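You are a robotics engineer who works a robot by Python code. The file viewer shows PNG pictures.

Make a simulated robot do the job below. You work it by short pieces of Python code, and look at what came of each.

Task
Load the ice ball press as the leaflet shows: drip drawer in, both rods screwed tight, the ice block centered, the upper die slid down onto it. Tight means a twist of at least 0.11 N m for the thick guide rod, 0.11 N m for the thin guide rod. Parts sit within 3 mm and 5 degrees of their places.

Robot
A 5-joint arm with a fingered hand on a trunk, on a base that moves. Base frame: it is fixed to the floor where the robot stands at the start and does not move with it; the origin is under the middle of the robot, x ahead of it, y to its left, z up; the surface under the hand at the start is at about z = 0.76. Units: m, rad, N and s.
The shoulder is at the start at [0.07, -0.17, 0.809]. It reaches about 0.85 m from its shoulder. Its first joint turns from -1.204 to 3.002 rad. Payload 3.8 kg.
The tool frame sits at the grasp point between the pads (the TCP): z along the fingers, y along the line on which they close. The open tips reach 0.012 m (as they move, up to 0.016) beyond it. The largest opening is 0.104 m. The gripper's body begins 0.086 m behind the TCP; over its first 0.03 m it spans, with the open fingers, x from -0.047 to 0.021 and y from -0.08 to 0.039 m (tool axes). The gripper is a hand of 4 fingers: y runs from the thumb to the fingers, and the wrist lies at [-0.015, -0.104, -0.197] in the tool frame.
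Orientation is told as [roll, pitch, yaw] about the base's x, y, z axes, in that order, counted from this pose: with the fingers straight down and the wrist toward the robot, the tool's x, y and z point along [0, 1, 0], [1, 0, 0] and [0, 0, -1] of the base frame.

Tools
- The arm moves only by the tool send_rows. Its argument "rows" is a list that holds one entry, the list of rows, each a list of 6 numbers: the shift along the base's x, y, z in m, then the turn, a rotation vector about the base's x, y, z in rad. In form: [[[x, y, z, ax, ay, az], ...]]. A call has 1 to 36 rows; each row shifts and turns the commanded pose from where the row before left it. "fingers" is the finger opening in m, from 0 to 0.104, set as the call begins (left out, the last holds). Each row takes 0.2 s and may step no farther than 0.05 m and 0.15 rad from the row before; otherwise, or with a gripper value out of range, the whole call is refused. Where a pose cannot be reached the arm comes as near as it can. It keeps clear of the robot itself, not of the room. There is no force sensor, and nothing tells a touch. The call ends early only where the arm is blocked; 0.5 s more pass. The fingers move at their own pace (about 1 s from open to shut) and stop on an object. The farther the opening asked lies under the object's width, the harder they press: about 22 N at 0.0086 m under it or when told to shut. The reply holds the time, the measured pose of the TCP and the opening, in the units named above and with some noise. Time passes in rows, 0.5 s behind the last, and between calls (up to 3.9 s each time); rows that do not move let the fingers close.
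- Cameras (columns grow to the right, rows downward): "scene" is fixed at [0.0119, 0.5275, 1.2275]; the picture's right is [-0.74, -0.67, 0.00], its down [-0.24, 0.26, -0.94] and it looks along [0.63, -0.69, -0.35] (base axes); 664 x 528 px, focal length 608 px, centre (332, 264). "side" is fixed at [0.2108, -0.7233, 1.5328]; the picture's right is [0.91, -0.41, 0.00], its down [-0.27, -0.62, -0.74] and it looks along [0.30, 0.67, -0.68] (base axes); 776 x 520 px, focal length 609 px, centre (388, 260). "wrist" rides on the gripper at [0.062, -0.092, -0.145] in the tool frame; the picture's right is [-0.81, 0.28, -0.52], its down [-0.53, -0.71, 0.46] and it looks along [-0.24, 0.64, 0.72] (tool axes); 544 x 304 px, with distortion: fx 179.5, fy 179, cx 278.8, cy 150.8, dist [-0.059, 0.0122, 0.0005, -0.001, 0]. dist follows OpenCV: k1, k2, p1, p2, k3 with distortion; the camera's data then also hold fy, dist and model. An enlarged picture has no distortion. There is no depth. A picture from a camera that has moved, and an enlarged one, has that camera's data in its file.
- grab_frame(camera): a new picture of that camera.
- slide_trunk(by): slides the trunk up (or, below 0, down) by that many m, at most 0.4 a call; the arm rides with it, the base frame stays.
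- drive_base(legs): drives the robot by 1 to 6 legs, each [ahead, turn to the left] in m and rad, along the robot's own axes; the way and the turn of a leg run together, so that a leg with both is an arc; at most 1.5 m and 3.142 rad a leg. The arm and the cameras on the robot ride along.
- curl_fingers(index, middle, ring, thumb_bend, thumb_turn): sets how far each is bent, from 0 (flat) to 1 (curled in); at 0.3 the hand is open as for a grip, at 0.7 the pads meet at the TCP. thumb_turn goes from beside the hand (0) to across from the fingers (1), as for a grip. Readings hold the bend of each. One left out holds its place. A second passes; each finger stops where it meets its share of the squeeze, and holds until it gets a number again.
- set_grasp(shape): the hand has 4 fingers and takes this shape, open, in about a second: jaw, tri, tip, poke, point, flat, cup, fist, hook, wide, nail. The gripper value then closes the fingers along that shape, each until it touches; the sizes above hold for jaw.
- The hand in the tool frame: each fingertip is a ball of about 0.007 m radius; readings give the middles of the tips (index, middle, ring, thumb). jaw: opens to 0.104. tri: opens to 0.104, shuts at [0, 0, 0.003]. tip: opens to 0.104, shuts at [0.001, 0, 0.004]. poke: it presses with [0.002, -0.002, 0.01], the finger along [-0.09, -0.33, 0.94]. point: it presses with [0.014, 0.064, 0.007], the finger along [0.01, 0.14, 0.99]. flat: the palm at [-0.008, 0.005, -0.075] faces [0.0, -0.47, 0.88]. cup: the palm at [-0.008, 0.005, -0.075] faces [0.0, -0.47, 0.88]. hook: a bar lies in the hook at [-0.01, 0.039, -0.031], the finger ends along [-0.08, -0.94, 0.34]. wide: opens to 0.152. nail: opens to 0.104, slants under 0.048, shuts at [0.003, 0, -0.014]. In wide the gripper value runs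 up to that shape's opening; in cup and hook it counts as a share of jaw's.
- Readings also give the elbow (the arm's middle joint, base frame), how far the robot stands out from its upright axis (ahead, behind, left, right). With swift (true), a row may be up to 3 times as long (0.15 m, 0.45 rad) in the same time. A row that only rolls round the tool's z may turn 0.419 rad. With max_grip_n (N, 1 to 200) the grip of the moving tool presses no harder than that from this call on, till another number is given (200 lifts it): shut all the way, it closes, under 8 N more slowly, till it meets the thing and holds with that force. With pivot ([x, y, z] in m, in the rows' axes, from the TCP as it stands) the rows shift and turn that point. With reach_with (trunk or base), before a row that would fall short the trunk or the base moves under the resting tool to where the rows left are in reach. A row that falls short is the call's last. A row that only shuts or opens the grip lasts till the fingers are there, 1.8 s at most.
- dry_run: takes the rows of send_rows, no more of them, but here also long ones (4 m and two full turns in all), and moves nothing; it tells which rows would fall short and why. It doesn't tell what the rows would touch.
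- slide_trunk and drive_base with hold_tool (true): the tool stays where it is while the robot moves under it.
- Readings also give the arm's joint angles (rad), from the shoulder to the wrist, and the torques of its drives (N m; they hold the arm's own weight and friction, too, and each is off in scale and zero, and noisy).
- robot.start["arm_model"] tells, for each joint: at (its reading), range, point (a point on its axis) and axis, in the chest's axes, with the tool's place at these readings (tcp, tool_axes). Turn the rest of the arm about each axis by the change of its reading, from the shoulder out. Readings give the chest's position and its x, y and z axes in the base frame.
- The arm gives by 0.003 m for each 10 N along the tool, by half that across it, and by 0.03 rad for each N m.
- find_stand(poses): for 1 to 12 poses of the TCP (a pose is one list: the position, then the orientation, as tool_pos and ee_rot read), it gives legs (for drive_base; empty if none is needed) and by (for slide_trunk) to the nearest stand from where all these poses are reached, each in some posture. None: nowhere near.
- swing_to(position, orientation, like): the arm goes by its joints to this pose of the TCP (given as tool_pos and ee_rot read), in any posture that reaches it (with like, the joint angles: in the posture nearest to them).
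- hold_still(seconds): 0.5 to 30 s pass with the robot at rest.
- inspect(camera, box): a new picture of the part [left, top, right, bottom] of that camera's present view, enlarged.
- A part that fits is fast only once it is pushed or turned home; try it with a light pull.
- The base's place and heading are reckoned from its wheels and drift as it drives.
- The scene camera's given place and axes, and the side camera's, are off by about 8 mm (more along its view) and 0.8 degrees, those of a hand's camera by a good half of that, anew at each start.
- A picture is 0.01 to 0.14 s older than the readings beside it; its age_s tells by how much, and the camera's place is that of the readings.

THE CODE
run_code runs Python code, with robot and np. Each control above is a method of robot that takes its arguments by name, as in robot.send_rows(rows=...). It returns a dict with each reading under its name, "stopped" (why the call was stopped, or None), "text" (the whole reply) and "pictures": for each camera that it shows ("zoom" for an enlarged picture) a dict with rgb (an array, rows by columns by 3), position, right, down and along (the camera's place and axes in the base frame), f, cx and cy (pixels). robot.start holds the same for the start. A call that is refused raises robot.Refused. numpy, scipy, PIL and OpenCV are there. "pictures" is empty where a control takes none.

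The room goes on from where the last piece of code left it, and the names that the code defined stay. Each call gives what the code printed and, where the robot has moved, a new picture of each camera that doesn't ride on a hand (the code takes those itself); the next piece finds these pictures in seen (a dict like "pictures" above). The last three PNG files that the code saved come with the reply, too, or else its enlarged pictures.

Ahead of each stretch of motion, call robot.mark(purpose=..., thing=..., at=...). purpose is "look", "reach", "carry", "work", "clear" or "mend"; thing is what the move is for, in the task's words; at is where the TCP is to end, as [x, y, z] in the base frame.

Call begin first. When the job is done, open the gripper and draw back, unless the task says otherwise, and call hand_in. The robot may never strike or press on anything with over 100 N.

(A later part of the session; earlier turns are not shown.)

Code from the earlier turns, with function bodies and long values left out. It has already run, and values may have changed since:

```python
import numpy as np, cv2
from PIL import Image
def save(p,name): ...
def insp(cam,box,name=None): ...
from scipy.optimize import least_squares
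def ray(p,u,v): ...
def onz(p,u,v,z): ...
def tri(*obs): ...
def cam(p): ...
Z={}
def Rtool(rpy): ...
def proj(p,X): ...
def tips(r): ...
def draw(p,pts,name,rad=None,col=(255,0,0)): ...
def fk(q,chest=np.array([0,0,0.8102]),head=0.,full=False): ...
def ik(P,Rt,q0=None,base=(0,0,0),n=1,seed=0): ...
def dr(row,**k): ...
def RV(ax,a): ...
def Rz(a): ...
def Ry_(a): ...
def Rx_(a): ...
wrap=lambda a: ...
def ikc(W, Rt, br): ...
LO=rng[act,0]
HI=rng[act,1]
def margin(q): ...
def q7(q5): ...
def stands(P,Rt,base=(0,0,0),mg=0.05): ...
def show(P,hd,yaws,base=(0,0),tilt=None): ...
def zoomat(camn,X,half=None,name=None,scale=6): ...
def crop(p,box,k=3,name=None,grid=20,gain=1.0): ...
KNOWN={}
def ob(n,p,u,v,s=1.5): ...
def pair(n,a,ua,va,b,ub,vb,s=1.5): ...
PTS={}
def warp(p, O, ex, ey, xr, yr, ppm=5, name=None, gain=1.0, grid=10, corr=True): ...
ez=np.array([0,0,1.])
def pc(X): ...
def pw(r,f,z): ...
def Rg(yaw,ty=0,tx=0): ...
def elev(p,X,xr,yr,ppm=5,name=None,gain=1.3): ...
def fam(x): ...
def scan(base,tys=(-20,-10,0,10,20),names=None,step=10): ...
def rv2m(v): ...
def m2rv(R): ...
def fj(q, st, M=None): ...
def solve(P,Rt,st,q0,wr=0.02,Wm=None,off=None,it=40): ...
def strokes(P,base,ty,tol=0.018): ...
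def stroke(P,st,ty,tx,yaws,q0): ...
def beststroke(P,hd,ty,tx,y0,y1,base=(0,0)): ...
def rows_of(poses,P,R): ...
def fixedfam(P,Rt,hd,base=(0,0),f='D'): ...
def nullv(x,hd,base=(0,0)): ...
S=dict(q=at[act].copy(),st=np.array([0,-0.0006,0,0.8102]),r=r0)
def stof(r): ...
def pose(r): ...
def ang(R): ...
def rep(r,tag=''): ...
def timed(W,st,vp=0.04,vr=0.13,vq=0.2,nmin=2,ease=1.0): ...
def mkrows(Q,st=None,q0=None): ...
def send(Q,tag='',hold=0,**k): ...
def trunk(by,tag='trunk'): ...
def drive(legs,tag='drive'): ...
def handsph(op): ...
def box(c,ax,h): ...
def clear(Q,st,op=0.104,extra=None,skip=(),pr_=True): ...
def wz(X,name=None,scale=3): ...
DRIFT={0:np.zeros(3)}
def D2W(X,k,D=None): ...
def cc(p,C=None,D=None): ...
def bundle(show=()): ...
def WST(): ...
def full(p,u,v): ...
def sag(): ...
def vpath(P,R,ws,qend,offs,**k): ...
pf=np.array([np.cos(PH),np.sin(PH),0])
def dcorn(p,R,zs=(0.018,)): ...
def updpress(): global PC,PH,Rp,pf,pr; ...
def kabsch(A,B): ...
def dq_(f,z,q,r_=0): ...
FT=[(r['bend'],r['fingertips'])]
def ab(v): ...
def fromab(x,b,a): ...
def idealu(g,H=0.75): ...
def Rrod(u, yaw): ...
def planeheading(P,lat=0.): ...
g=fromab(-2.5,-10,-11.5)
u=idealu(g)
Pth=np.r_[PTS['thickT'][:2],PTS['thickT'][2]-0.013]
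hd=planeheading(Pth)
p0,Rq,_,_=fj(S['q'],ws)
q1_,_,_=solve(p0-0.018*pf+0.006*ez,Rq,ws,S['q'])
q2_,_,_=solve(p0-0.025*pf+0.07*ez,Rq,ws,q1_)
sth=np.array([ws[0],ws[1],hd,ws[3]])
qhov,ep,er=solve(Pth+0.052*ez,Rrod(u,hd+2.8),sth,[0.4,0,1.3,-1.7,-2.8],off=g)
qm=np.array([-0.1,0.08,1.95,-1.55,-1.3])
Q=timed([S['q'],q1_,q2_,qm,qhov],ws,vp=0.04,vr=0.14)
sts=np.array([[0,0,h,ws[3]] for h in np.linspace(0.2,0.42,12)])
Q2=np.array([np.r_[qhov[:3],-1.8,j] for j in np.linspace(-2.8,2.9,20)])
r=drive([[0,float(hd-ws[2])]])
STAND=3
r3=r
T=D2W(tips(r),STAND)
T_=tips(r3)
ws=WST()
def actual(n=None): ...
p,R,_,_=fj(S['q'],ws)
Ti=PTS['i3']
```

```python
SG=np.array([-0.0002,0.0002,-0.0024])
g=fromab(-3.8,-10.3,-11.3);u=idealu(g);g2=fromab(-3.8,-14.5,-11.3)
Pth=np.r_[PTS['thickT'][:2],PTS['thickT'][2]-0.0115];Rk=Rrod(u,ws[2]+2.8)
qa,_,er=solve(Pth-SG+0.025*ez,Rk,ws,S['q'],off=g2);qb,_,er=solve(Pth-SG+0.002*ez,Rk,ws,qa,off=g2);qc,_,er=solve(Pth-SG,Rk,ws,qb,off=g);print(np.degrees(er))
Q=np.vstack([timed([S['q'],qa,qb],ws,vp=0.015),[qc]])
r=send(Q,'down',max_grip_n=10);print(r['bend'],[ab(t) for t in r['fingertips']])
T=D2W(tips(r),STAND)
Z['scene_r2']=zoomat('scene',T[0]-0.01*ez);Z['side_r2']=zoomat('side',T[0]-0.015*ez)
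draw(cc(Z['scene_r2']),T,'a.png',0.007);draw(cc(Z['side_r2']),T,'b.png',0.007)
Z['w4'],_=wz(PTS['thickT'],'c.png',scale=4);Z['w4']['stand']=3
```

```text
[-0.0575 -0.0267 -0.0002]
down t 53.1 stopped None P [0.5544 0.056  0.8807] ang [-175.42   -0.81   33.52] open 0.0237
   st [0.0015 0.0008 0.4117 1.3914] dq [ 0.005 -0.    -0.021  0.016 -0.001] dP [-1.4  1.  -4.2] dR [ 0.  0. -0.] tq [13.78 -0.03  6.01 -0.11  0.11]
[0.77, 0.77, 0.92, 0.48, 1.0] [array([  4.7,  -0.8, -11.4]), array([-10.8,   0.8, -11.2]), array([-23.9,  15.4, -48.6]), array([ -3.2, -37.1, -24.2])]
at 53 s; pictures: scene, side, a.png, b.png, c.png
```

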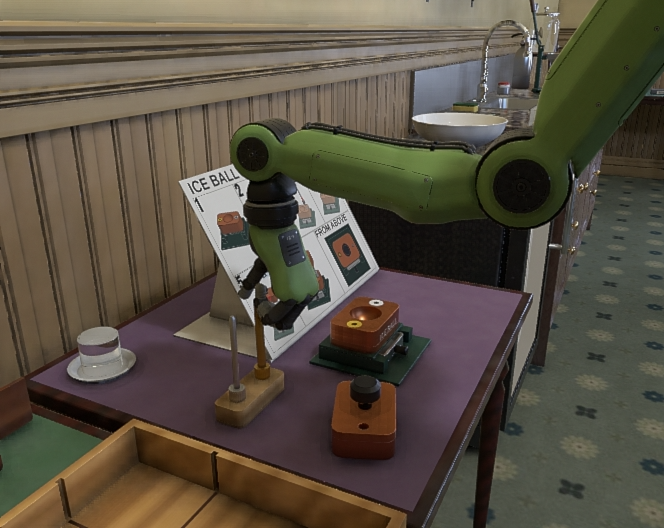

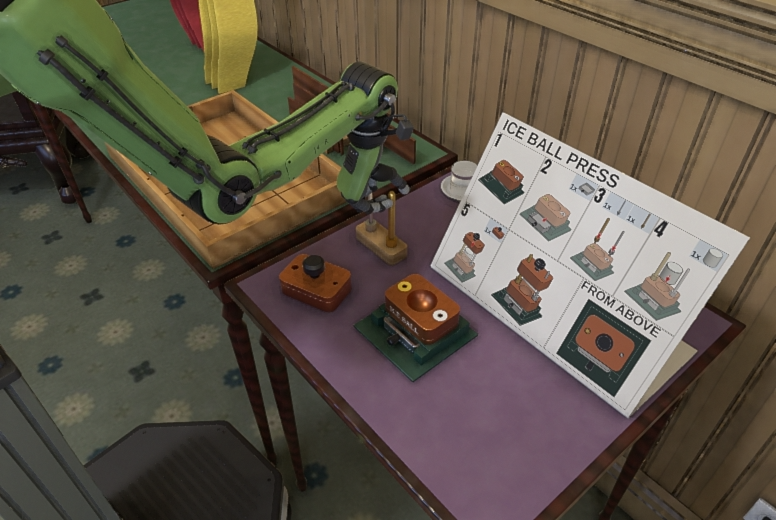

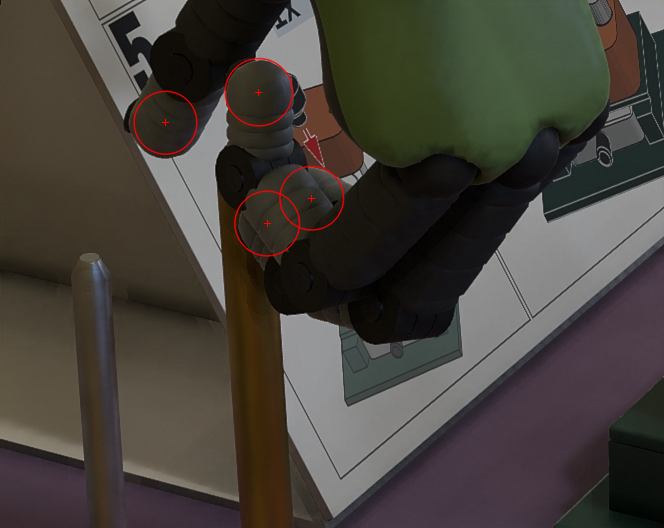

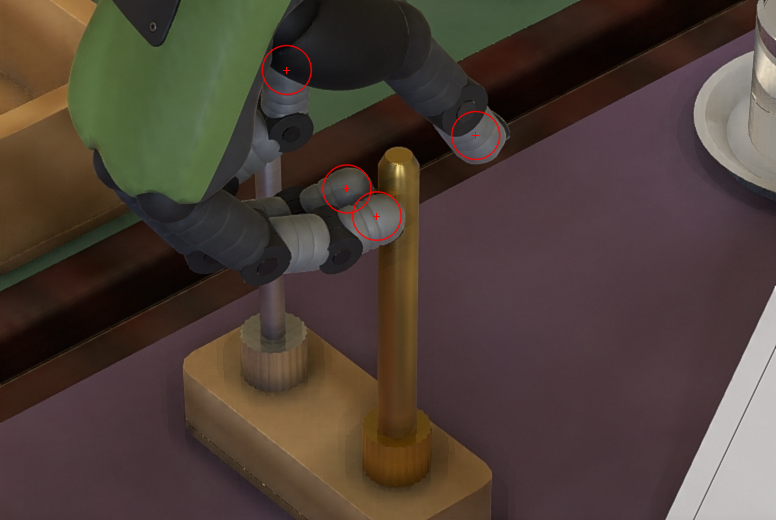

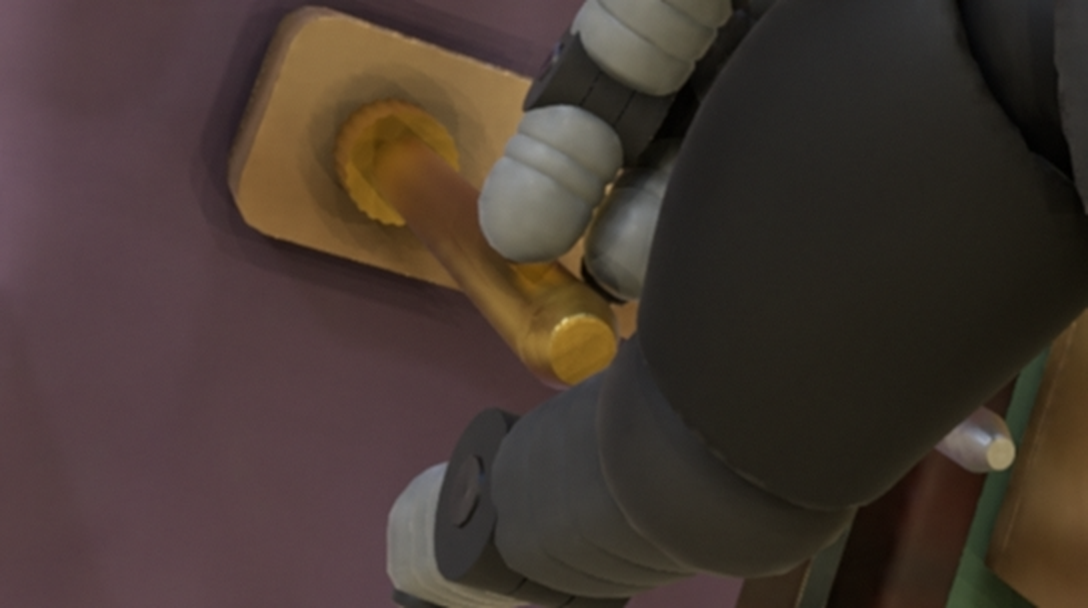

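```python
r=rep(robot.curl_fingers(thumb_bend=0.72),'thumb');print(r['bend'],[ab(t) for t in r['fingertips']])
T=D2W(tips(r),STAND)
Z['scene_r3']=zoomat('scene',PTS['thickT']-0.055*ez,scale=4);Z['side_r3']=zoomat('side',PTS['thickT']-0.04*ez)
ln=np.array([PTS['thickT'],PTS['thickC']])
draw(cc(Z['scene_r3']),ln,'a.png');draw(cc(Z['side_r3']),ln,'b.png')
Z['w5'],_=wz(PTS['thickT'],'c.png',scale=4);Z['w5']['stand']=3
```

```text
thumb t 54.4 stopped None P [0.5554 0.0549 0.8826] ang [-175.24   -0.91   33.64] open 0.0076
   st [-0.0005 -0.0007  0.4116  1.3922] dq [ 0.005 -0.    -0.017  0.011 -0.001] dP [ 1.6  1.5 -3.1] dR [ 0.002 -0.002  0.003] tq [11.94 -0.41  5.67 -0.11  0.02]
[0.77, 0.76, 0.92, 0.69, 1.0] [array([  4.7,  -0.8, -11.4]), array([-10.5,   2.1,  -9.1]), array([-23.9,  15.4, -48.6]), array([ -1. , -23.5, -11.3])]
at 54 s; pictures: scene, side, a.png, b.png, c.png
```

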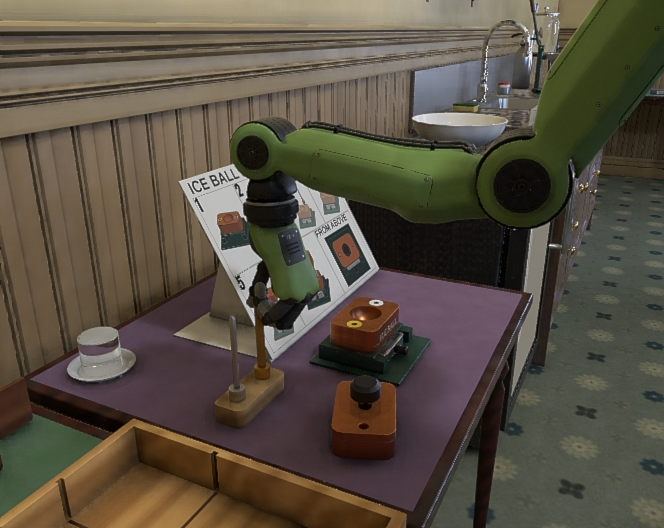

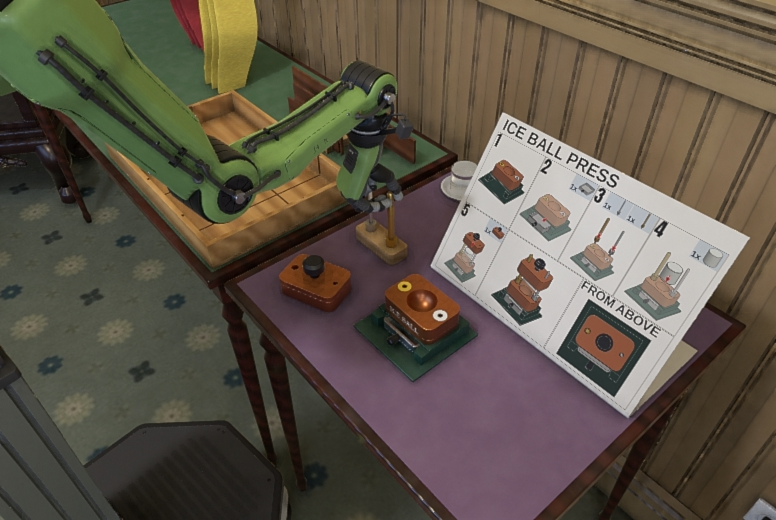

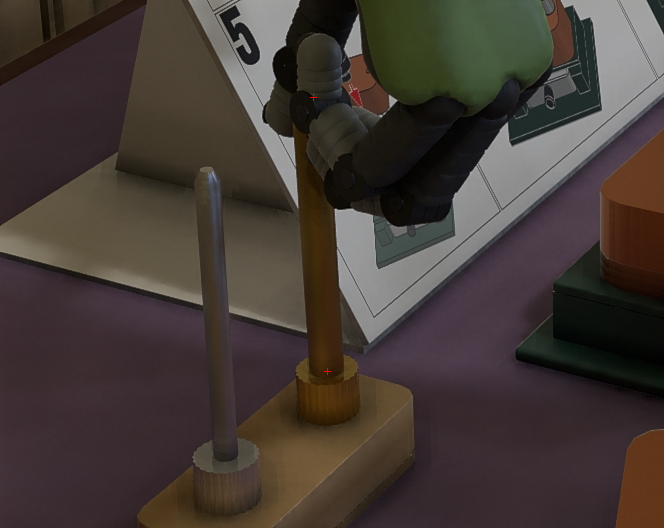

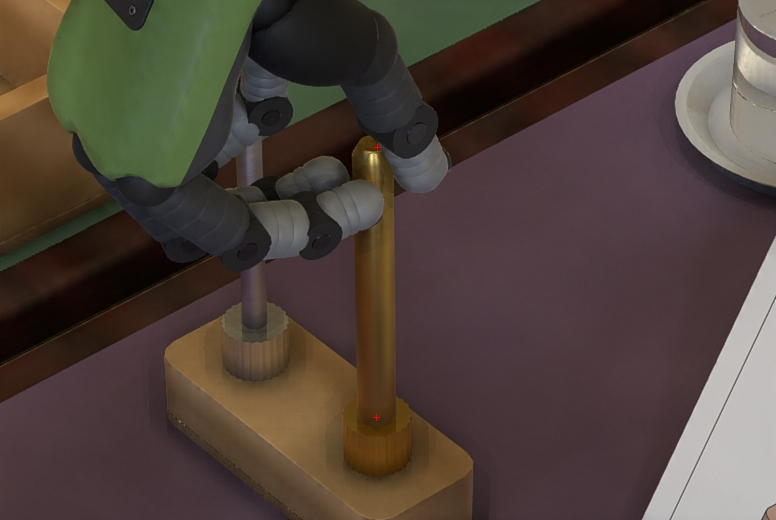

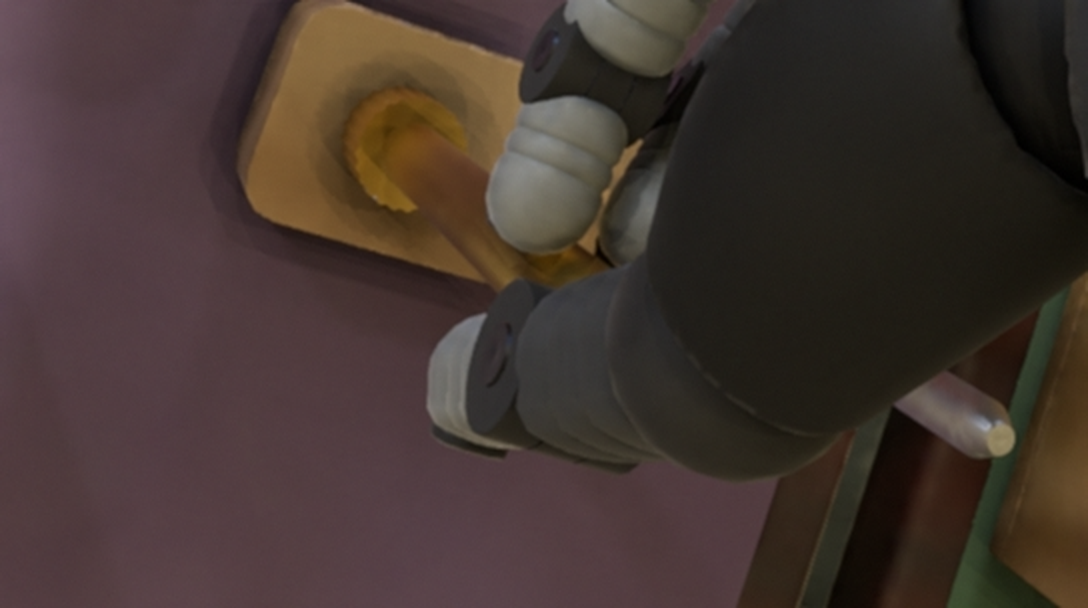

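```python
robot.mark(purpose='carry',thing='thick guide rod',at=[float(v) for v in np.r_[PTS['gold'][:2],0.94]])
r=trunk(0.008);print(r['bend'],[ab(t) for t in r['fingertips']])
Z['scene_r4']=zoomat('scene',PTS['thickT']-0.065*ez,scale=4);Z['side_r4']=zoomat('side',PTS['thickT']-0.05*ez)
draw(cc(Z['scene_r4']),ln+0.008*ez,'a.png');draw(cc(Z['side_r4']),ln+0.008*ez,'b.png')
```

```text
trunk t 55.2 stopped None P [0.555  0.0571 0.8888] ang [-175.3    -0.91   33.41] open 0.0054
   st [0.0002 0.0011 0.4117 1.3968] dq [ 0.007 -0.003 -0.019  0.008  0.001] dP [ 0.5  1.8 -1.5] dR [0.002 0.002 0.002] tq [15.05  0.58  7.34  0.08  0.14]
[0.76, 0.75, 0.92, 0.63, 1.0] [array([ 5.1,  0. , -8.9]), array([-11. ,   4.7,  -6. ]), array([-23.9,  15.4, -48.6]), array([ -1.5, -19.3, -10.6])]
at 55 s; pictures: scene, side, a.png, b.png
```

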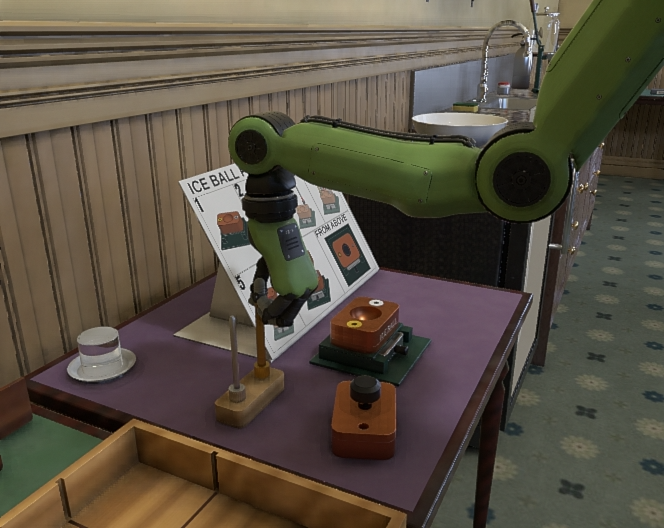

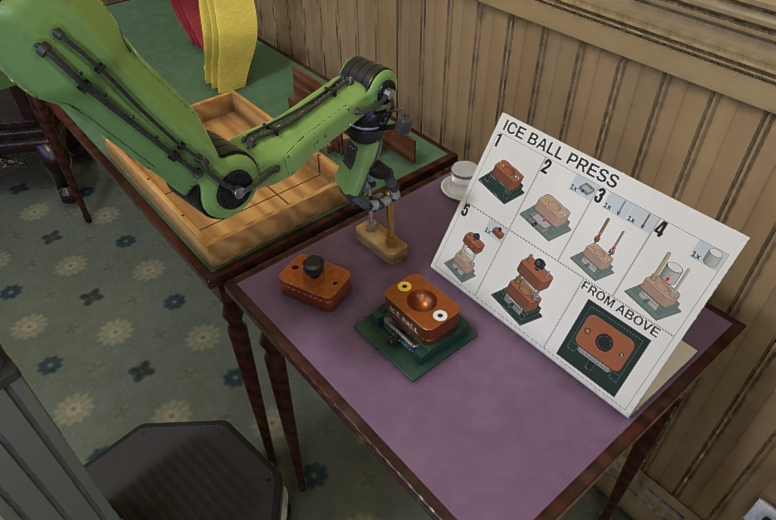

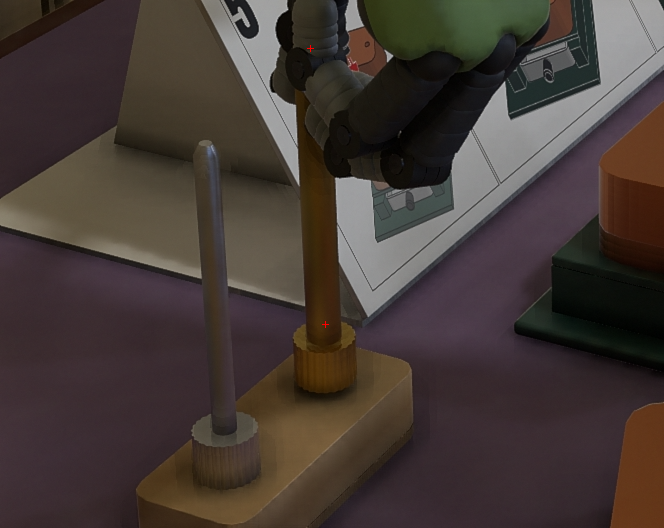

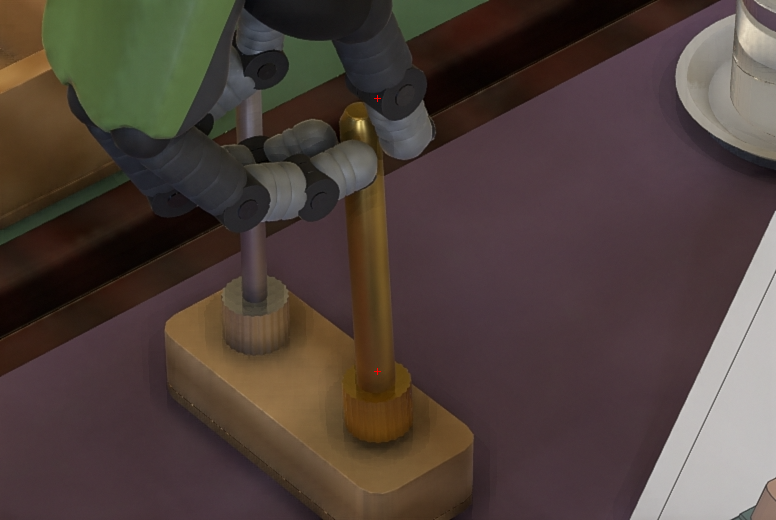

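```python
S['st'][3]=1.3968;ws=WST()
def ubeta(beta,xk=-0.0167): 
    b=np.radians(beta);v=np.array([xk,-np.sin(b),-np.cos(b)]);return v/np.linalg.norm(v)
g=fromab(-3.3,-6.8,-9);u=ubeta(29.5);Rk=Rrod(u,ws[2]+2.8)
p,R,_,_=fj(S['q'],ws);z0=(p+R@g)[2]
qa,_,er=solve(np.r_[PTS['thickT'][:2],z0]-[0.0003,0.0008,0],Rk,ws,S['q'],off=g);print(np.degrees(er))
qb,_,er=solve(np.r_[PTS['thickT'][:2],z0+0.004]-[0.0003,0.0008,0],Rk,ws,qa,off=g)
r=send([S['q']+(qa-S['q'])*s_ for s_ in(0.3,0.7,1)]+[qb],'ease');print(r['bend'],[ab(t) for t in r['fingertips']])
Z['scene_r4']=zoomat('scene',PTS['thickT']-0.065*ez,scale=4);Z['side_r4']=zoomat('side',PTS['thickT']-0.05*ez)
draw(cc(Z['scene_r4']),ln+0.008*ez,'a.png');draw(cc(Z['side_r4']),ln+0.008*ez,'b.png')
_=wz(PTS['thickT'],'c.png',scale=4)
```

```text
[-1.5313 -0.719   0.1203]
ease t 56.2 stopped None P [0.5572 0.0557 0.8931] ang [-175.3     0.55   29.85] open 0.0049
   st [0.0004 0.0011 0.4117 1.3968] dq [ 0.006 -0.004 -0.017  0.009  0.001] dP [-0.1  0.5 -1.8] dR [0.001 0.004 0.   ] tq [15.79  0.46  7.17  0.    0.18]
[0.76, 0.75, 0.92, 0.62, 1.0] [array([ 5.1,  0. , -8.9]), array([-11. ,   4.7,  -6. ]), array([-23.9,  15.4, -48.6]), array([ -2. , -18.8,  -9.1])]
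at 56 s; pictures: scene, side, a.png, b.png, c.png
```

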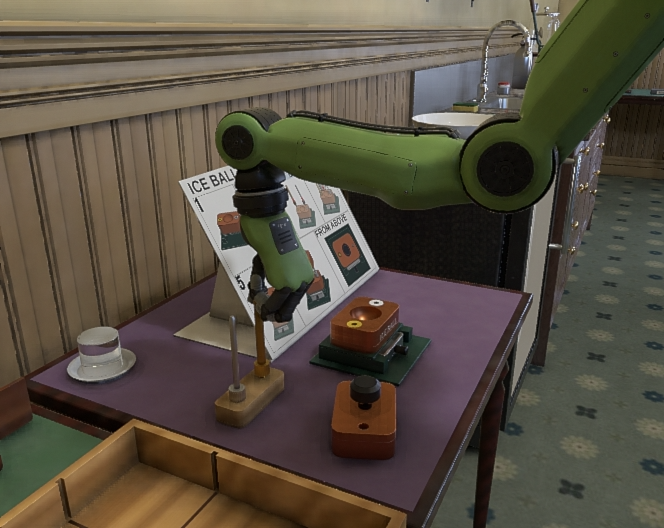

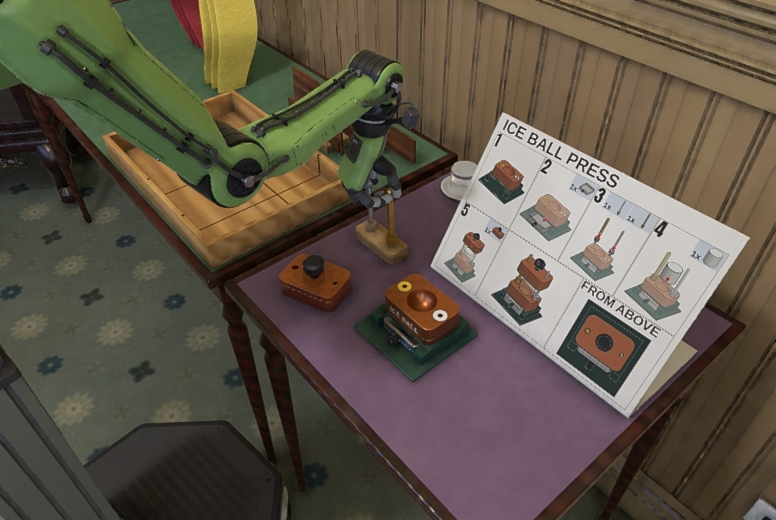

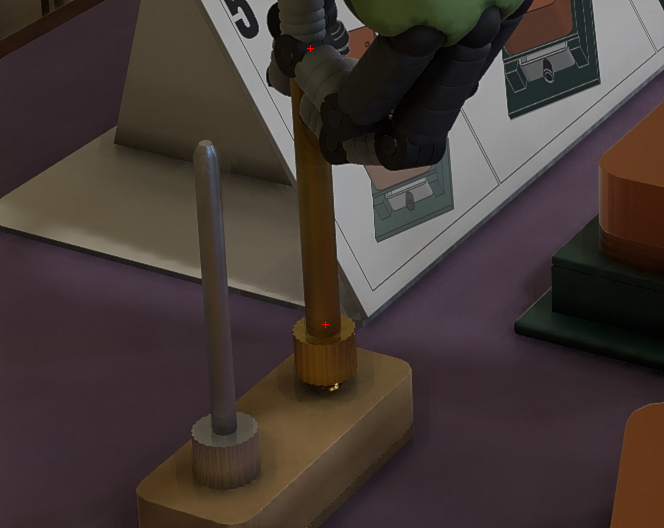

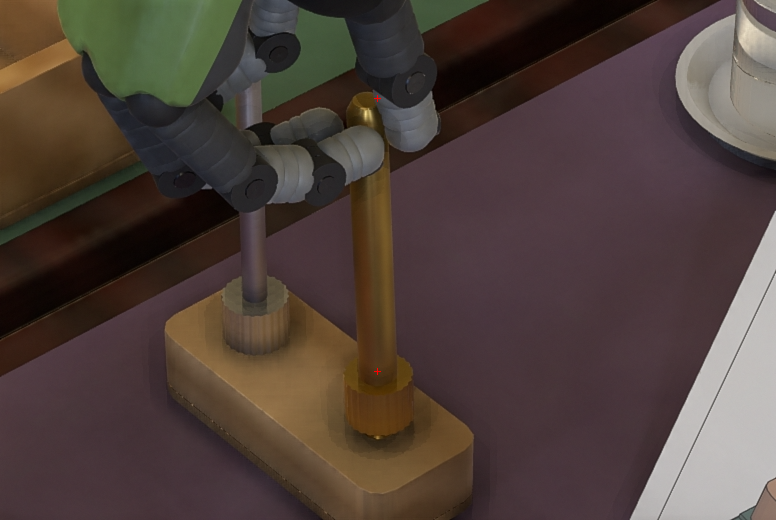

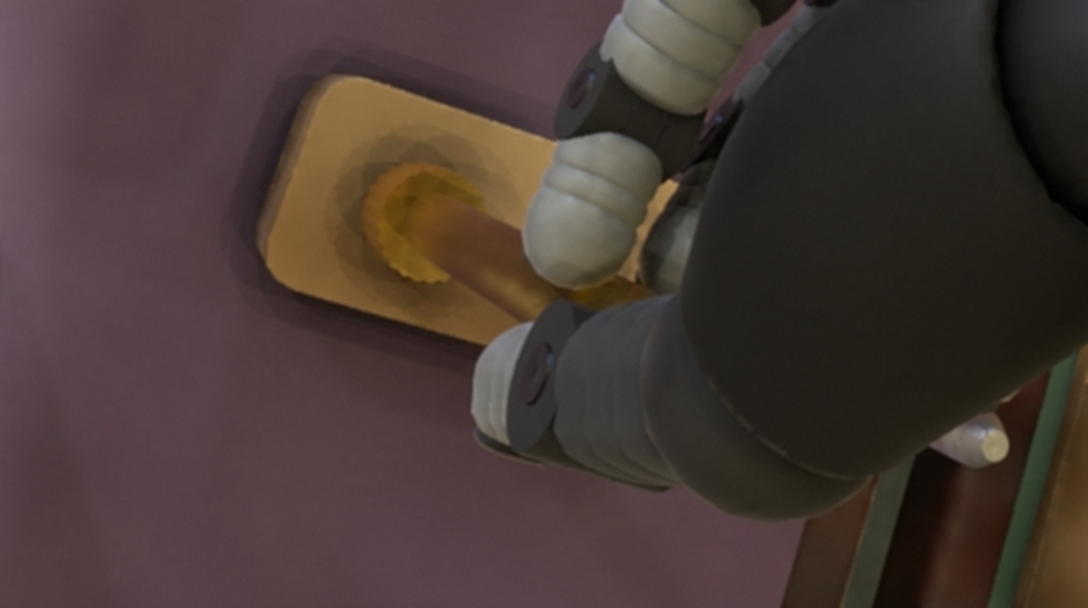

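```python
r=trunk(0.018);S['st'][3]=stof(r)[3];ws=WST();print(r['bend'],[ab(t) for t in r['fingertips']])
Z['scene_r5']=zoomat('scene',PTS['thickT']-0.05*ez,scale=4);Z['side_r5']=zoomat('side',PTS['thickT']-0.04*ez)
draw(cc(Z['scene_r5']),ln+0.022*ez,'a.png');draw(cc(Z['side_r5']),ln+0.022*ez,'b.png')
```

```text
trunk t 57.2 stopped None P [0.5575 0.0571 0.9111] ang [-175.35    0.55   30.08] open 0.002
   st [ 0.0009 -0.0004  0.4116  1.4171] dq [ 0.005 -0.003 -0.017  0.014  0.001] dP [-0.3  3.4 -4.1] dR [ 0.001  0.    -0.001] tq [14.08  0.54  6.67 -0.35  0.03]
[0.77, 0.74, 0.92, 0.63, 1.0] [array([  4.9,  -1.3, -11.5]), array([-12.5,   3.4,  -3.3]), array([-23.9,  15.4, -48.6]), array([ -1. , -17.6,  -8. ])]
at 57 s; pictures: scene, side, a.png, b.png
```

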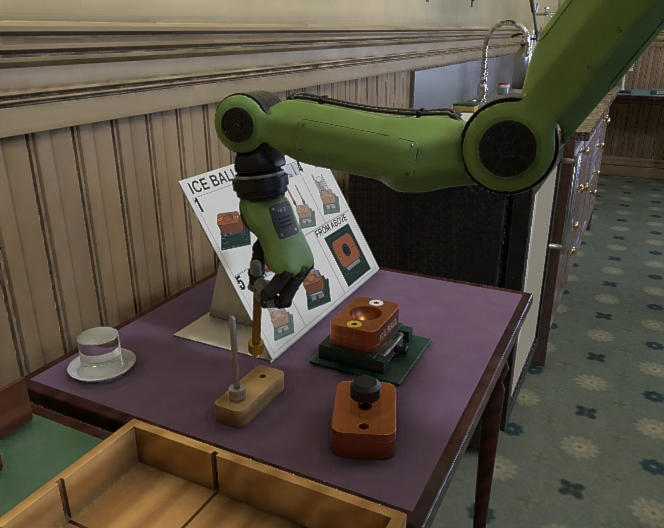

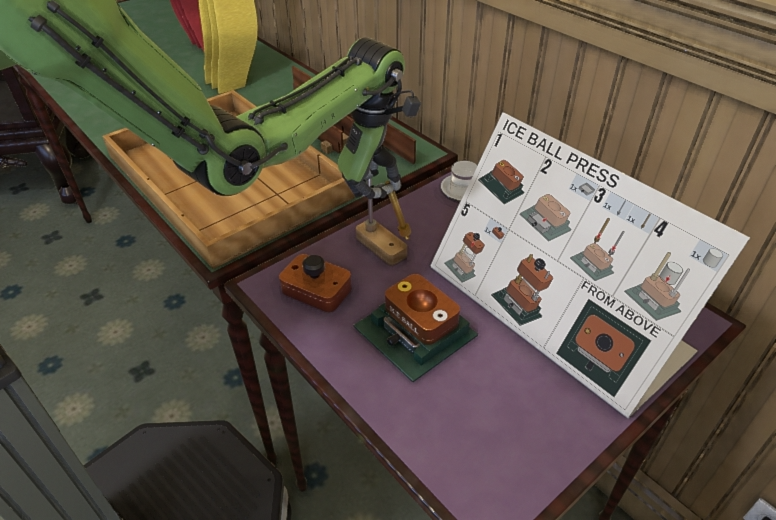

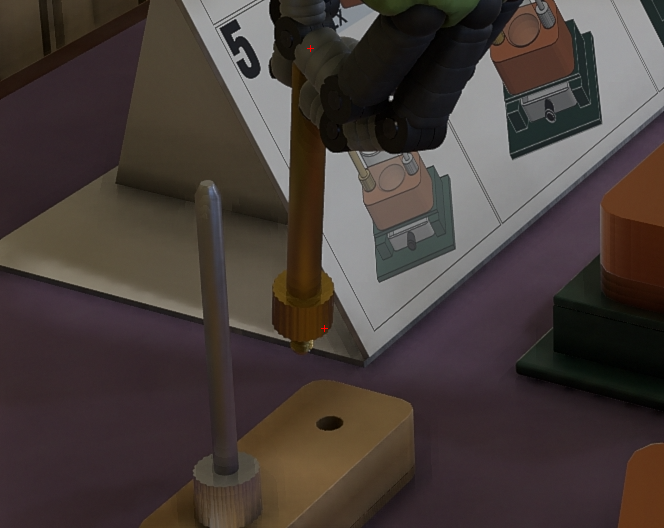

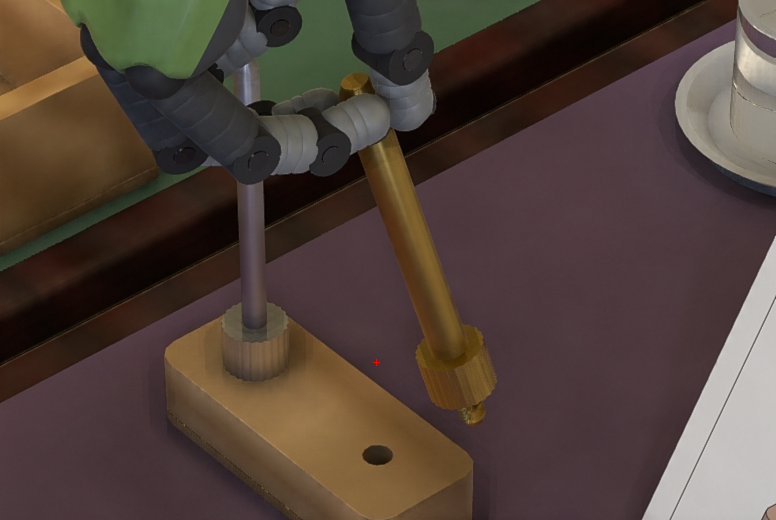

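```python
T=D2W(tips(r),STAND)
Z['scene_r6']=zoomat('scene',[0.58,0.06,0.85],scale=5,name='a.png');Z['side_r6']=zoomat('side',[0.58,0.06,0.87],name='b.png')
Z['w6'],_=wz([0.575,0.058,0.90],'c.png',scale=4);Z['w6']['stand']=3
```

```text
at 57 s; pictures: a.png, b.png, c.png
```

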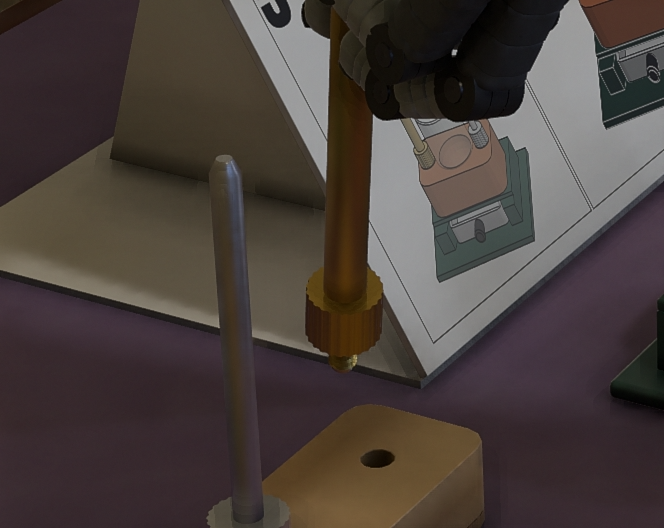

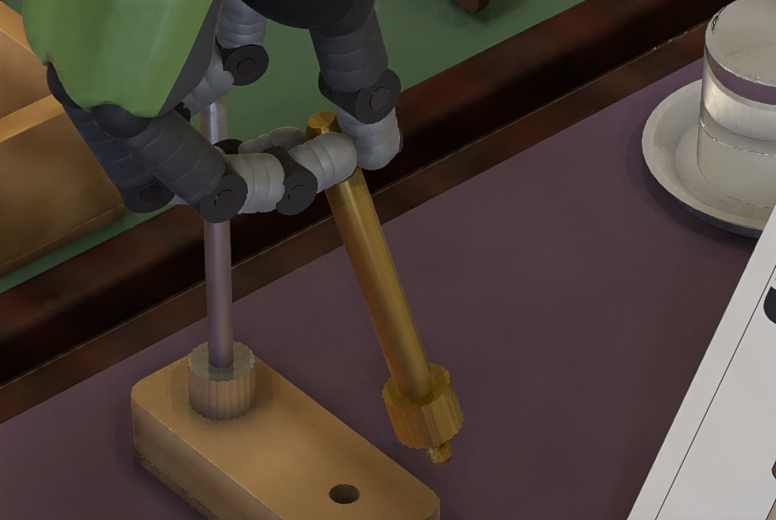

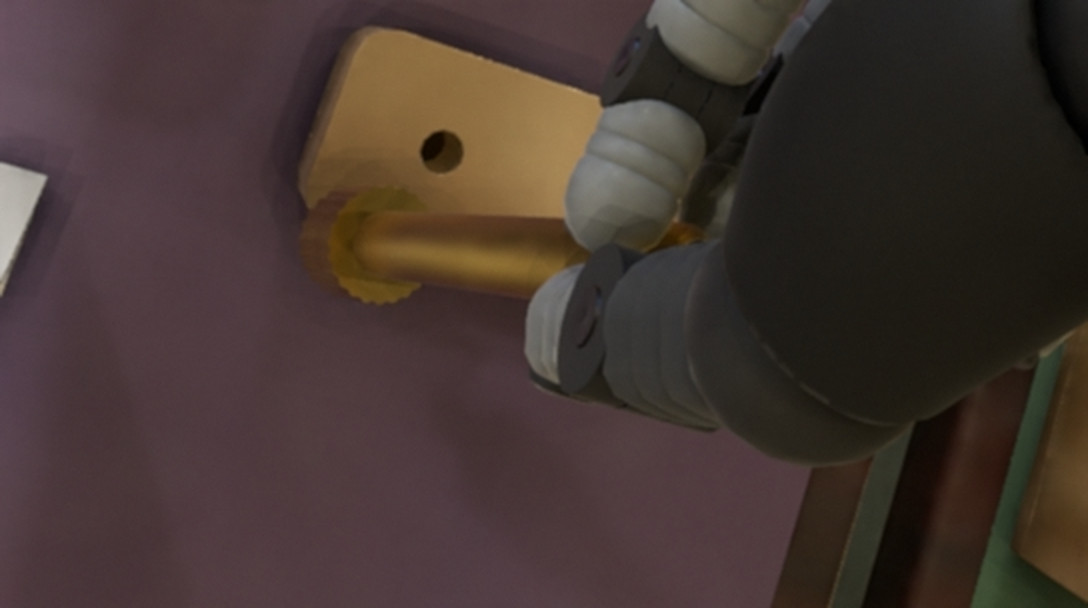

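```python
from scipy.ndimage import map_coordinates,gaussian_filter
def edgefit(pics,A,d,segs,win=(6,3,2),name=None):
    # A: point on the axis, d: up direction; segs: (radius, s0, s1) along d. Fits the axis to the outlines.
    cs=[cc(p) for p in pics];ims=[gaussian_filter(np.sqrt(p['rgb'].astype(float)),(0.8,0.8,0)) for p in pics]
    A=np.array(A,float);d=np.array(d,float)/np.linalg.norm(d);e1=np.cross(d,[0,1,0]);e1/=np.linalg.norm(e1);e2=np.cross(d,e1)
    def model(x,c,rad,ss,sg):
        a=A+x[0]*e1+x[1]*e2;dd=d+x[2]*e1+x[3]*e2;dd/=np.linalg.norm(dd)
        n=np.cross(dd,a-c['position']);n/=np.linalg.norm(n);P=a+np.outer(ss,dd)
        uv=proj(c,P+sg*rad*n);t=proj(c,P+sg*rad*n+0.001*dd)-uv;t/=np.linalg.norm(t,axis=1)[:,None]
        return uv,np.c_[-t[:,1],t[:,0]]
    x=np.zeros(4)
    for wn in win:
        M=[]
        for c,im in zip(cs,ims):
            for rad,s0,s1 in segs:
                ss=np.arange(s0,s1,0.002)
                for sg in(-1,1):
                    uv,nn=model(x,c,rad,ss,sg);o=np.arange(-wn-1,wn+1.01,0.25)
                    for s_,a,n in zip(ss,uv,nn):
                        pts=a+np.outer(o,n)
                        if pts.min()<2 or pts[:,0].max()>im.shape[1]-3 or pts[:,1].max()>im.shape[0]-3:continue
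                        pr_=np.stack([map_coordinates(im[...,k],[pts[:,1],pts[:,0]],order=1) for k in range(3)],1)
                        gr=np.linalg.norm(pr_[8:]-pr_[:-8],axis=1);j=gr.argmax()
                        if gr[j]>0.6 and 0<j<len(gr)-1:M.append((c,rad,s_,sg,pts[j+4]))
        def f(x):
            out=[]
            for c,rad,s_,sg,pt in M:
                uv,nn=model(x,c,rad,[s_],sg);out.append((uv[0]-pt)@nn[0])
            return np.array(out)
        s=least_squares(f,x,loss='cauchy',f_scale=0.7,x_scale=[1e-3,1e-3,1e-2,1e-2],max_nfev=8);x=s.x
    a=A+x[0]*e1+x[1]*e2;dd=d+x[2]*e1+x[3]*e2;dd/=np.linalg.norm(dd)
    print('edge fit n',[sum(m[0] is c for m in M) for c in cs],'med',np.median(np.abs(s.fun)).round(2))
    if name:
        outs=[]
        for p,c in zip(pics,cs):
            im=p['rgb'].copy()
            for rad,s0,s1 in segs:
                for sg in(-1,1):
                    for uu,vv in model(x,c,rad,np.arange(s0,s1,0.003),sg)[0]:cv2.circle(im,(int(uu*16),int(vv*16)),12,(0,255,255),-1,cv2.LINE_AA,4)
            outs.append(cv2.copyMakeBorder(im,0,528-im.shape[0],0,0,cv2.BORDER_CONSTANT))
        Image.fromarray(np.hstack(outs)).save(name)
    return a,dd
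sh,dh,wh=cc(Z['scene_r6']),cc(Z['side_r6']),cc(Z['w6'])
Cc,e=tri((sh,345,290),(dh,416,391),(wh,190,122.5));print(Cc,e)
print('stub end',tri((sh,343,364),(dh,441,455)))
o,dv_=ray(dh,321,119.5);ts=np.linspace(0.9,1.3,4000);Pp=o+np.outer(ts,dv_);k=np.abs(np.linalg.norm(Pp-Cc,axis=1)-0.1025);cand=[Pp[i] for i in range(1,3999) if k[i]<k[i-1] and k[i]<k[i+1]];print(cand)
top=min(cand,key=lambda P:np.linalg.norm(P-T[0]))
a_,d_=edgefit([Z['scene_r6'],Z['side_r6']],Cc,top-Cc,[(0.0059,0.008,0.07)],name='a.png');print(a_,d_)
p,R=actual();print('collar top',ab(R.T@(a_-p)),'top',ab(R.T@(a_+0.1025*d_-p)),'u',R.T@d_,'beta',np.degrees(np.arctan2(-(R.T@d_)[1],-(R.T@d_)[2])))
for t in T:
    v=t-a_;print('tip along',round(1000*(0.1025-v@d_),1),'dist',round(1000*np.linalg.norm(np.cross(v,d_)),1))
```

```text
[0.586  0.0455 0.8271] [np.float64(0.8), np.float64(0.6), np.float64(1.0)]
stub end (array([0.5938, 0.0426, 0.8001]), [np.float64(0.5), np.float64(0.5)])
[array([0.5617, 0.0588, 0.9258]), array([0.5982, 0.1413, 0.8614])]
edge fit n [61, 62] med 0.28
[0.5869 0.0459 0.8273] [-0.245   0.1219  0.9618]
collar top [  6.9 -38.3  79.9] top [ -6.5  -2.5 -15.2] u [-0.13   -0.2789 -0.9515] beta 16.33520871706105
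tip along 4.5 dist 11.1
tip along 8.2 dist 12.0
tip along -39.5 dist 13.3
tip along 12.7 dist 12.3
at 57 s; pictures: a.png
```

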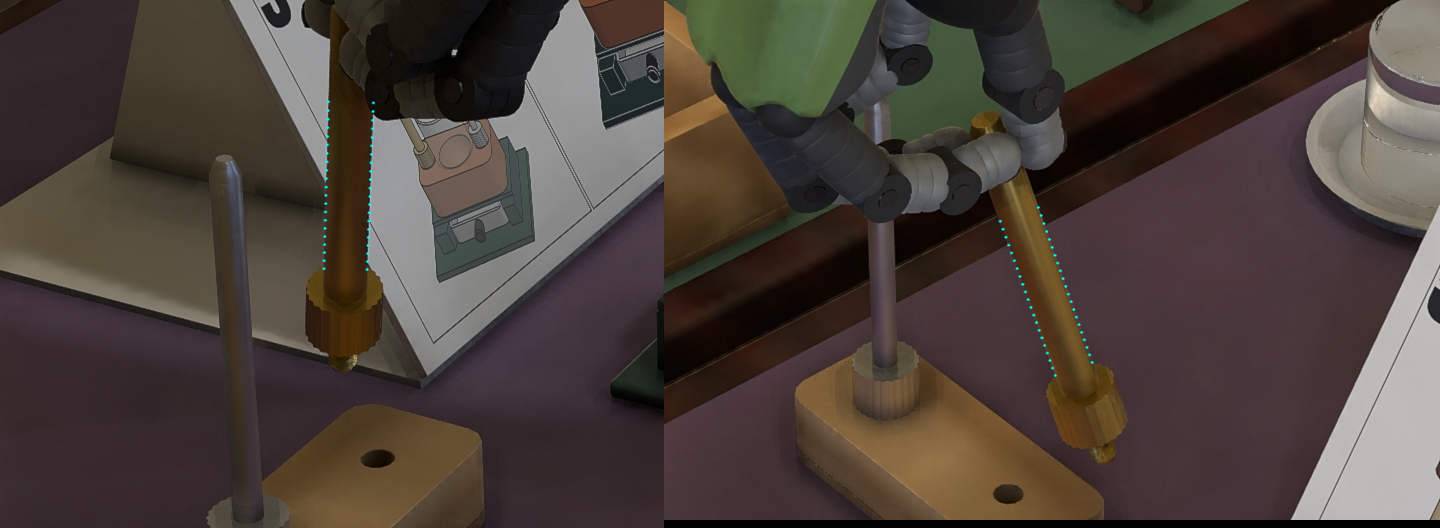

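```python
def rodtool(a_,d_):
    p,R,_,_=fj(S['q'],WST());return R.T@(a_-0.028*d_-p),R.T@d_
tipt,ut=rodtool(a_,d_);print(tipt,ut)
def solve_axis(P,st,q0,off,u,it=60,dirn=ez):
    # the tool point off at P and the tool vector u along dirn; yaw is left free
    q=np.array(q0,float)
    for k in range(it):
        p,R,J,_=fj(q,st);o=R@off;d=R@u
        A=np.vstack([J[:3]+np.cross(J[3:].T,o).T,0.1*np.cross(J[3:].T,d).T]);e=np.r_[P-p-o,0.1*(dirn-d)]
        dq=np.linalg.solve(A.T@A+1e-7*np.eye(5),A.T@e);m=np.abs(dq).max();q=np.clip(q+dq*min(1,0.1/max(m,1e-9)),LO+0.01,HI-0.01)
        if m<1e-6:break
    p,R,_,_=fj(q,st);return q,p+R@off-P,np.degrees(np.arccos(min(1,(R@u)@dirn)))
for h in(0.10,0.151,0.2,0.25):
    for j in(-2.8,0):
        q,ep,et=solve_axis(np.r_[PTS['gold'][:2],0.835],(0,0,h,1.47),[0.4,0,1.2,-1.6,j],tipt,ut);print(h,q.round(2),ep,round(et,2))
```

```text
[0.0085 0.028  0.1167] [-0.1291 -0.2794 -0.9514]
0.1 [ 0.56 -0.03  1.03 -2.   -2.99] [-0.0066 -0.0371  0.0047] 9.49
0.1 [ 0.26 -0.07  1.5  -1.38 -0.52] [-0. -0.  0.] 0.0
0.151 [ 0.54  0.01  1.07 -2.   -2.99] [ 0.0045 -0.0448  0.0055] 11.27
0.151 [ 0.24 -0.01  1.53 -1.39 -0.39] [-0. -0.  0.] 0.0
0.2 [ 0.52  0.06  1.11 -2.   -2.99] [ 0.0155 -0.0518  0.0074] 13.25
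0.2 [ 0.21  0.04  1.57 -1.4  -0.26] [-0. -0.  0.] 0.0
0.25 [ 0.49  0.1   1.15 -2.   -2.99] [ 0.0272 -0.0583  0.0105] 15.46
0.25 [ 0.19  0.09  1.59 -1.41 -0.12] [-0. -0.  0.] 0.0
at 57 s; pictures: none, as the robot has not moved
```

```python
def solve_j7(P,st,q0,off,u,j7,w=0.03,it=40):
    q=np.array(q0,float);q[4]=j7
    for k in range(it):
        p,R,J,_=fj(q,st);o=R@off;d=R@u
        A=np.vstack([J[:3]+np.cross(J[3:].T,o).T,w*np.cross(J[3:].T,d).T])[:,:4];e=np.r_[P-p-o,w*(ez-d)]
        dq=np.linalg.solve(A.T@A+1e-7*np.eye(4),A.T@e);m=np.abs(dq).max();q[:4]=np.clip(q[:4]+dq*min(1,0.1/max(m,1e-9)),LO[:4]+0.02,HI[:4]-0.02)
        if m<1e-6:break
    p,R,_,_=fj(q,st);return q,p+R@off-P,np.degrees(np.arccos(min(1,(R@u)@ez)))
hg=planeheading(PTS['gold'])
r=trunk(0.055);print([ab(t) for t in r['fingertips']])
r=drive([[0,float(hg-ws[2])]]);STAND=4;DRIFT[4]=DRIFT[3]+[0,0,-0.002];S['st'][3]=stof(r)[3];ws=WST();print(ws,[ab(t) for t in r['fingertips']])
gt=tipt+0.12*ut;G=PTS['gold']
qe,ep,et=solve_axis(np.r_[G[:2],0.838],ws,[0.4,0,1.2,-1.6,0],tipt,ut)
p,R,_,_=fj(S['q'],ws);g0=p+R@gt;g1=np.r_[G[:2],0.838+0.12];W=[S['q']];q=S['q']
for s_ in(0.25,0.5,0.75):
    q,ep,et=solve_j7(g0+(g1-g0)*s_+0.006*ez,ws,q,gt,ut,S['q'][4]+(qe[4]-S['q'][4])*s_);W.append(q)
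W.append(qe);Q=timed(W,ws,vp=0.03,vr=0.13);print(len(Q))
for q in Q[::2]:
    p,R,_,_=fj(q,ws);print(q.round(2),pc(p+R@tipt).round(0),np.degrees(np.arccos(min(1,(R@ut)[2]))).round(1))
Z['scene_r7']=zoomat('scene',fj(S['q'],ws)[0]-0.05*ez,scale=4,name='a.png')
```

```text
trunk t 58.4 stopped None P [0.5577 0.0555 0.9662] ang [-175.35    0.55   30.08] open 0.0029
   st [0.0011 0.0006 0.4117 1.4727] dq [ 0.005 -0.003 -0.02   0.016  0.001] dP [-0.3  0.8 -4.6] dR [ 0.001  0.    -0.001] tq [14.54  0.05  6.91 -0.4   0.08]
[array([  5.6,  -1.2, -10.8]), array([-8.8,  4.6, -0.1]), array([-23.9,  15.4, -48.6]), array([ -1.6, -17.8,  -8.1])]
drive t 59.9 stopped None P [ 0.5537 -0.0876  0.9668] ang [169.97   0.55  30.02] open 0.0031
   st [0.001  0.0006 0.156  1.4727] dq [ 0.005 -0.003 -0.019  0.016  0.001] dP [ 0.2  0.3 -4. ] dR [ 0.001  0.001 -0.001] tq [14.45  0.16  6.49 -0.22  0.14]
[0.001  0.0002 0.1448 1.4727] [array([  5.6,  -1.2, -10.8]), array([-8.8,  4.6, -0.1]), array([-23.9,  15.4, -48.6]), array([ -1.6, -17.8,  -8.1])]
21
[ 0.45 -0.04  1.27 -1.84 -2.75] [ -6.  50. 856.] 15.9
[ 0.46 -0.05  1.25 -1.83 -2.53] [ -3.  41. 858.] 16.5
[ 0.47 -0.06  1.25 -1.82 -2.26] [ -1.  27. 859.] 17.6
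[ 0.45 -0.07  1.28 -1.78 -2.01] [  0.  17. 860.] 18.4
[ 0.39 -0.07  1.36 -1.69 -1.78] [ -1.  16. 857.] 18.0
[ 0.34 -0.07  1.43 -1.61 -1.54] [ -5.  13. 855.] 16.4
[ 0.31 -0.07  1.47 -1.54 -1.3 ] [-10.  11. 854.] 14.0
[ 0.28 -0.06  1.51 -1.48 -1.05] [-18.   8. 850.] 10.7
[ 0.26 -0.05  1.52 -1.44 -0.8 ] [-28.   3. 844.] 6.6
[ 0.24 -0.03  1.53 -1.4  -0.54] [-38.   0. 840.] 2.2
[ 0.23 -0.02  1.54 -1.39 -0.41] [-42.  -0. 838.] 0.0
at 60 s; pictures: scene, side, a.png
```

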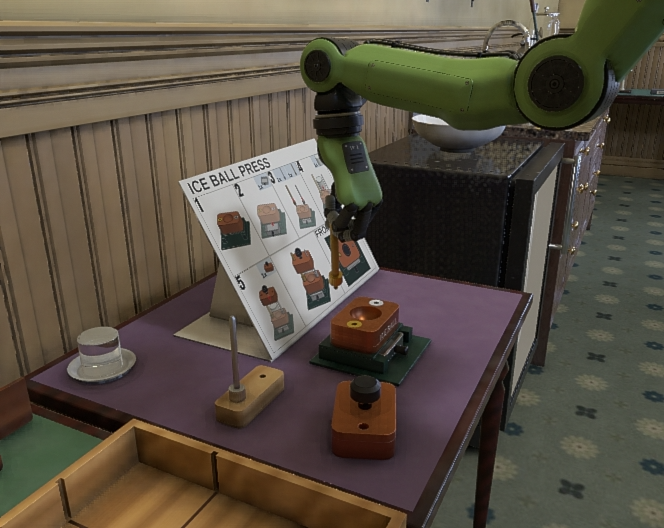

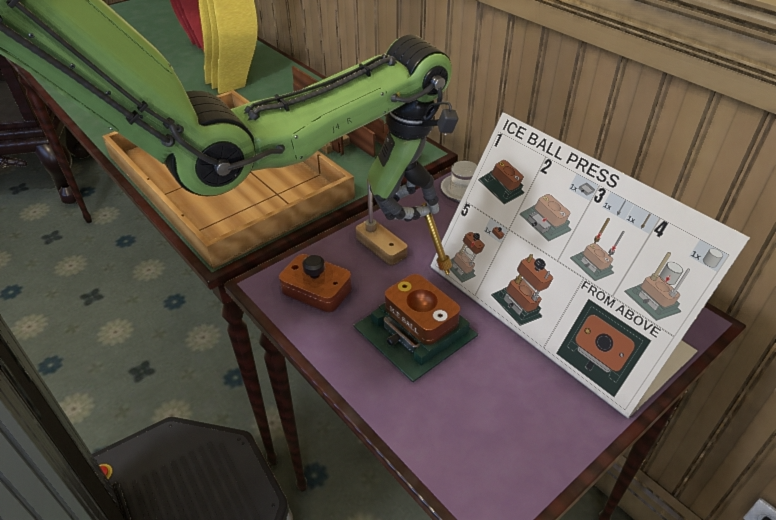

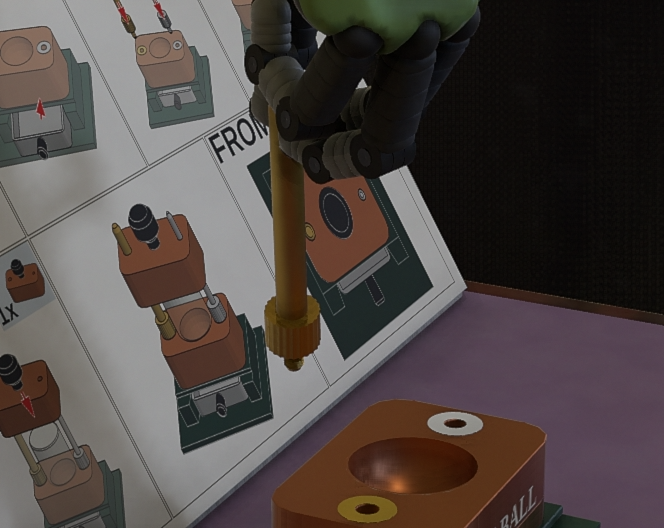

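```python
r=send(Q,'over gold');print([ab(t) for t in r['fingertips']])
p,R,_,_=fj(S['q'],ws);X=p+R@tipt
Z['scene_g1']=zoomat('scene',X+0.045*ez,scale=5,name='a.png');Z['side_g1']=zoomat('side',X+0.05*ez,name='b.png')
Z['wg1'],_=wz(X,'c.png',scale=5);Z['wg1']['stand']=4
```

```text
over gold t 64.5 stopped None P [ 0.5269 -0.0752  0.9549] ang [31.16 -7.43 16.3 ] open 0.0029
   st [0.0007 0.0003 0.1563 1.4727] dq [ 0.002 -0.    -0.015  0.012 -0.002] dP [-0.1  0.7 -3. ] dR [ 0.    -0.001  0.002] tq [12.42 -0.27  6.67  0.44  0.14]
[array([  5.6,  -1.2, -10.8]), array([-8.8,  4.6, -0.1]), array([-23.9,  15.4, -48.6]), array([ -1.6, -17.8,  -8.1])]
at 65 s; pictures: scene, side, a.png, b.png, c.png
```

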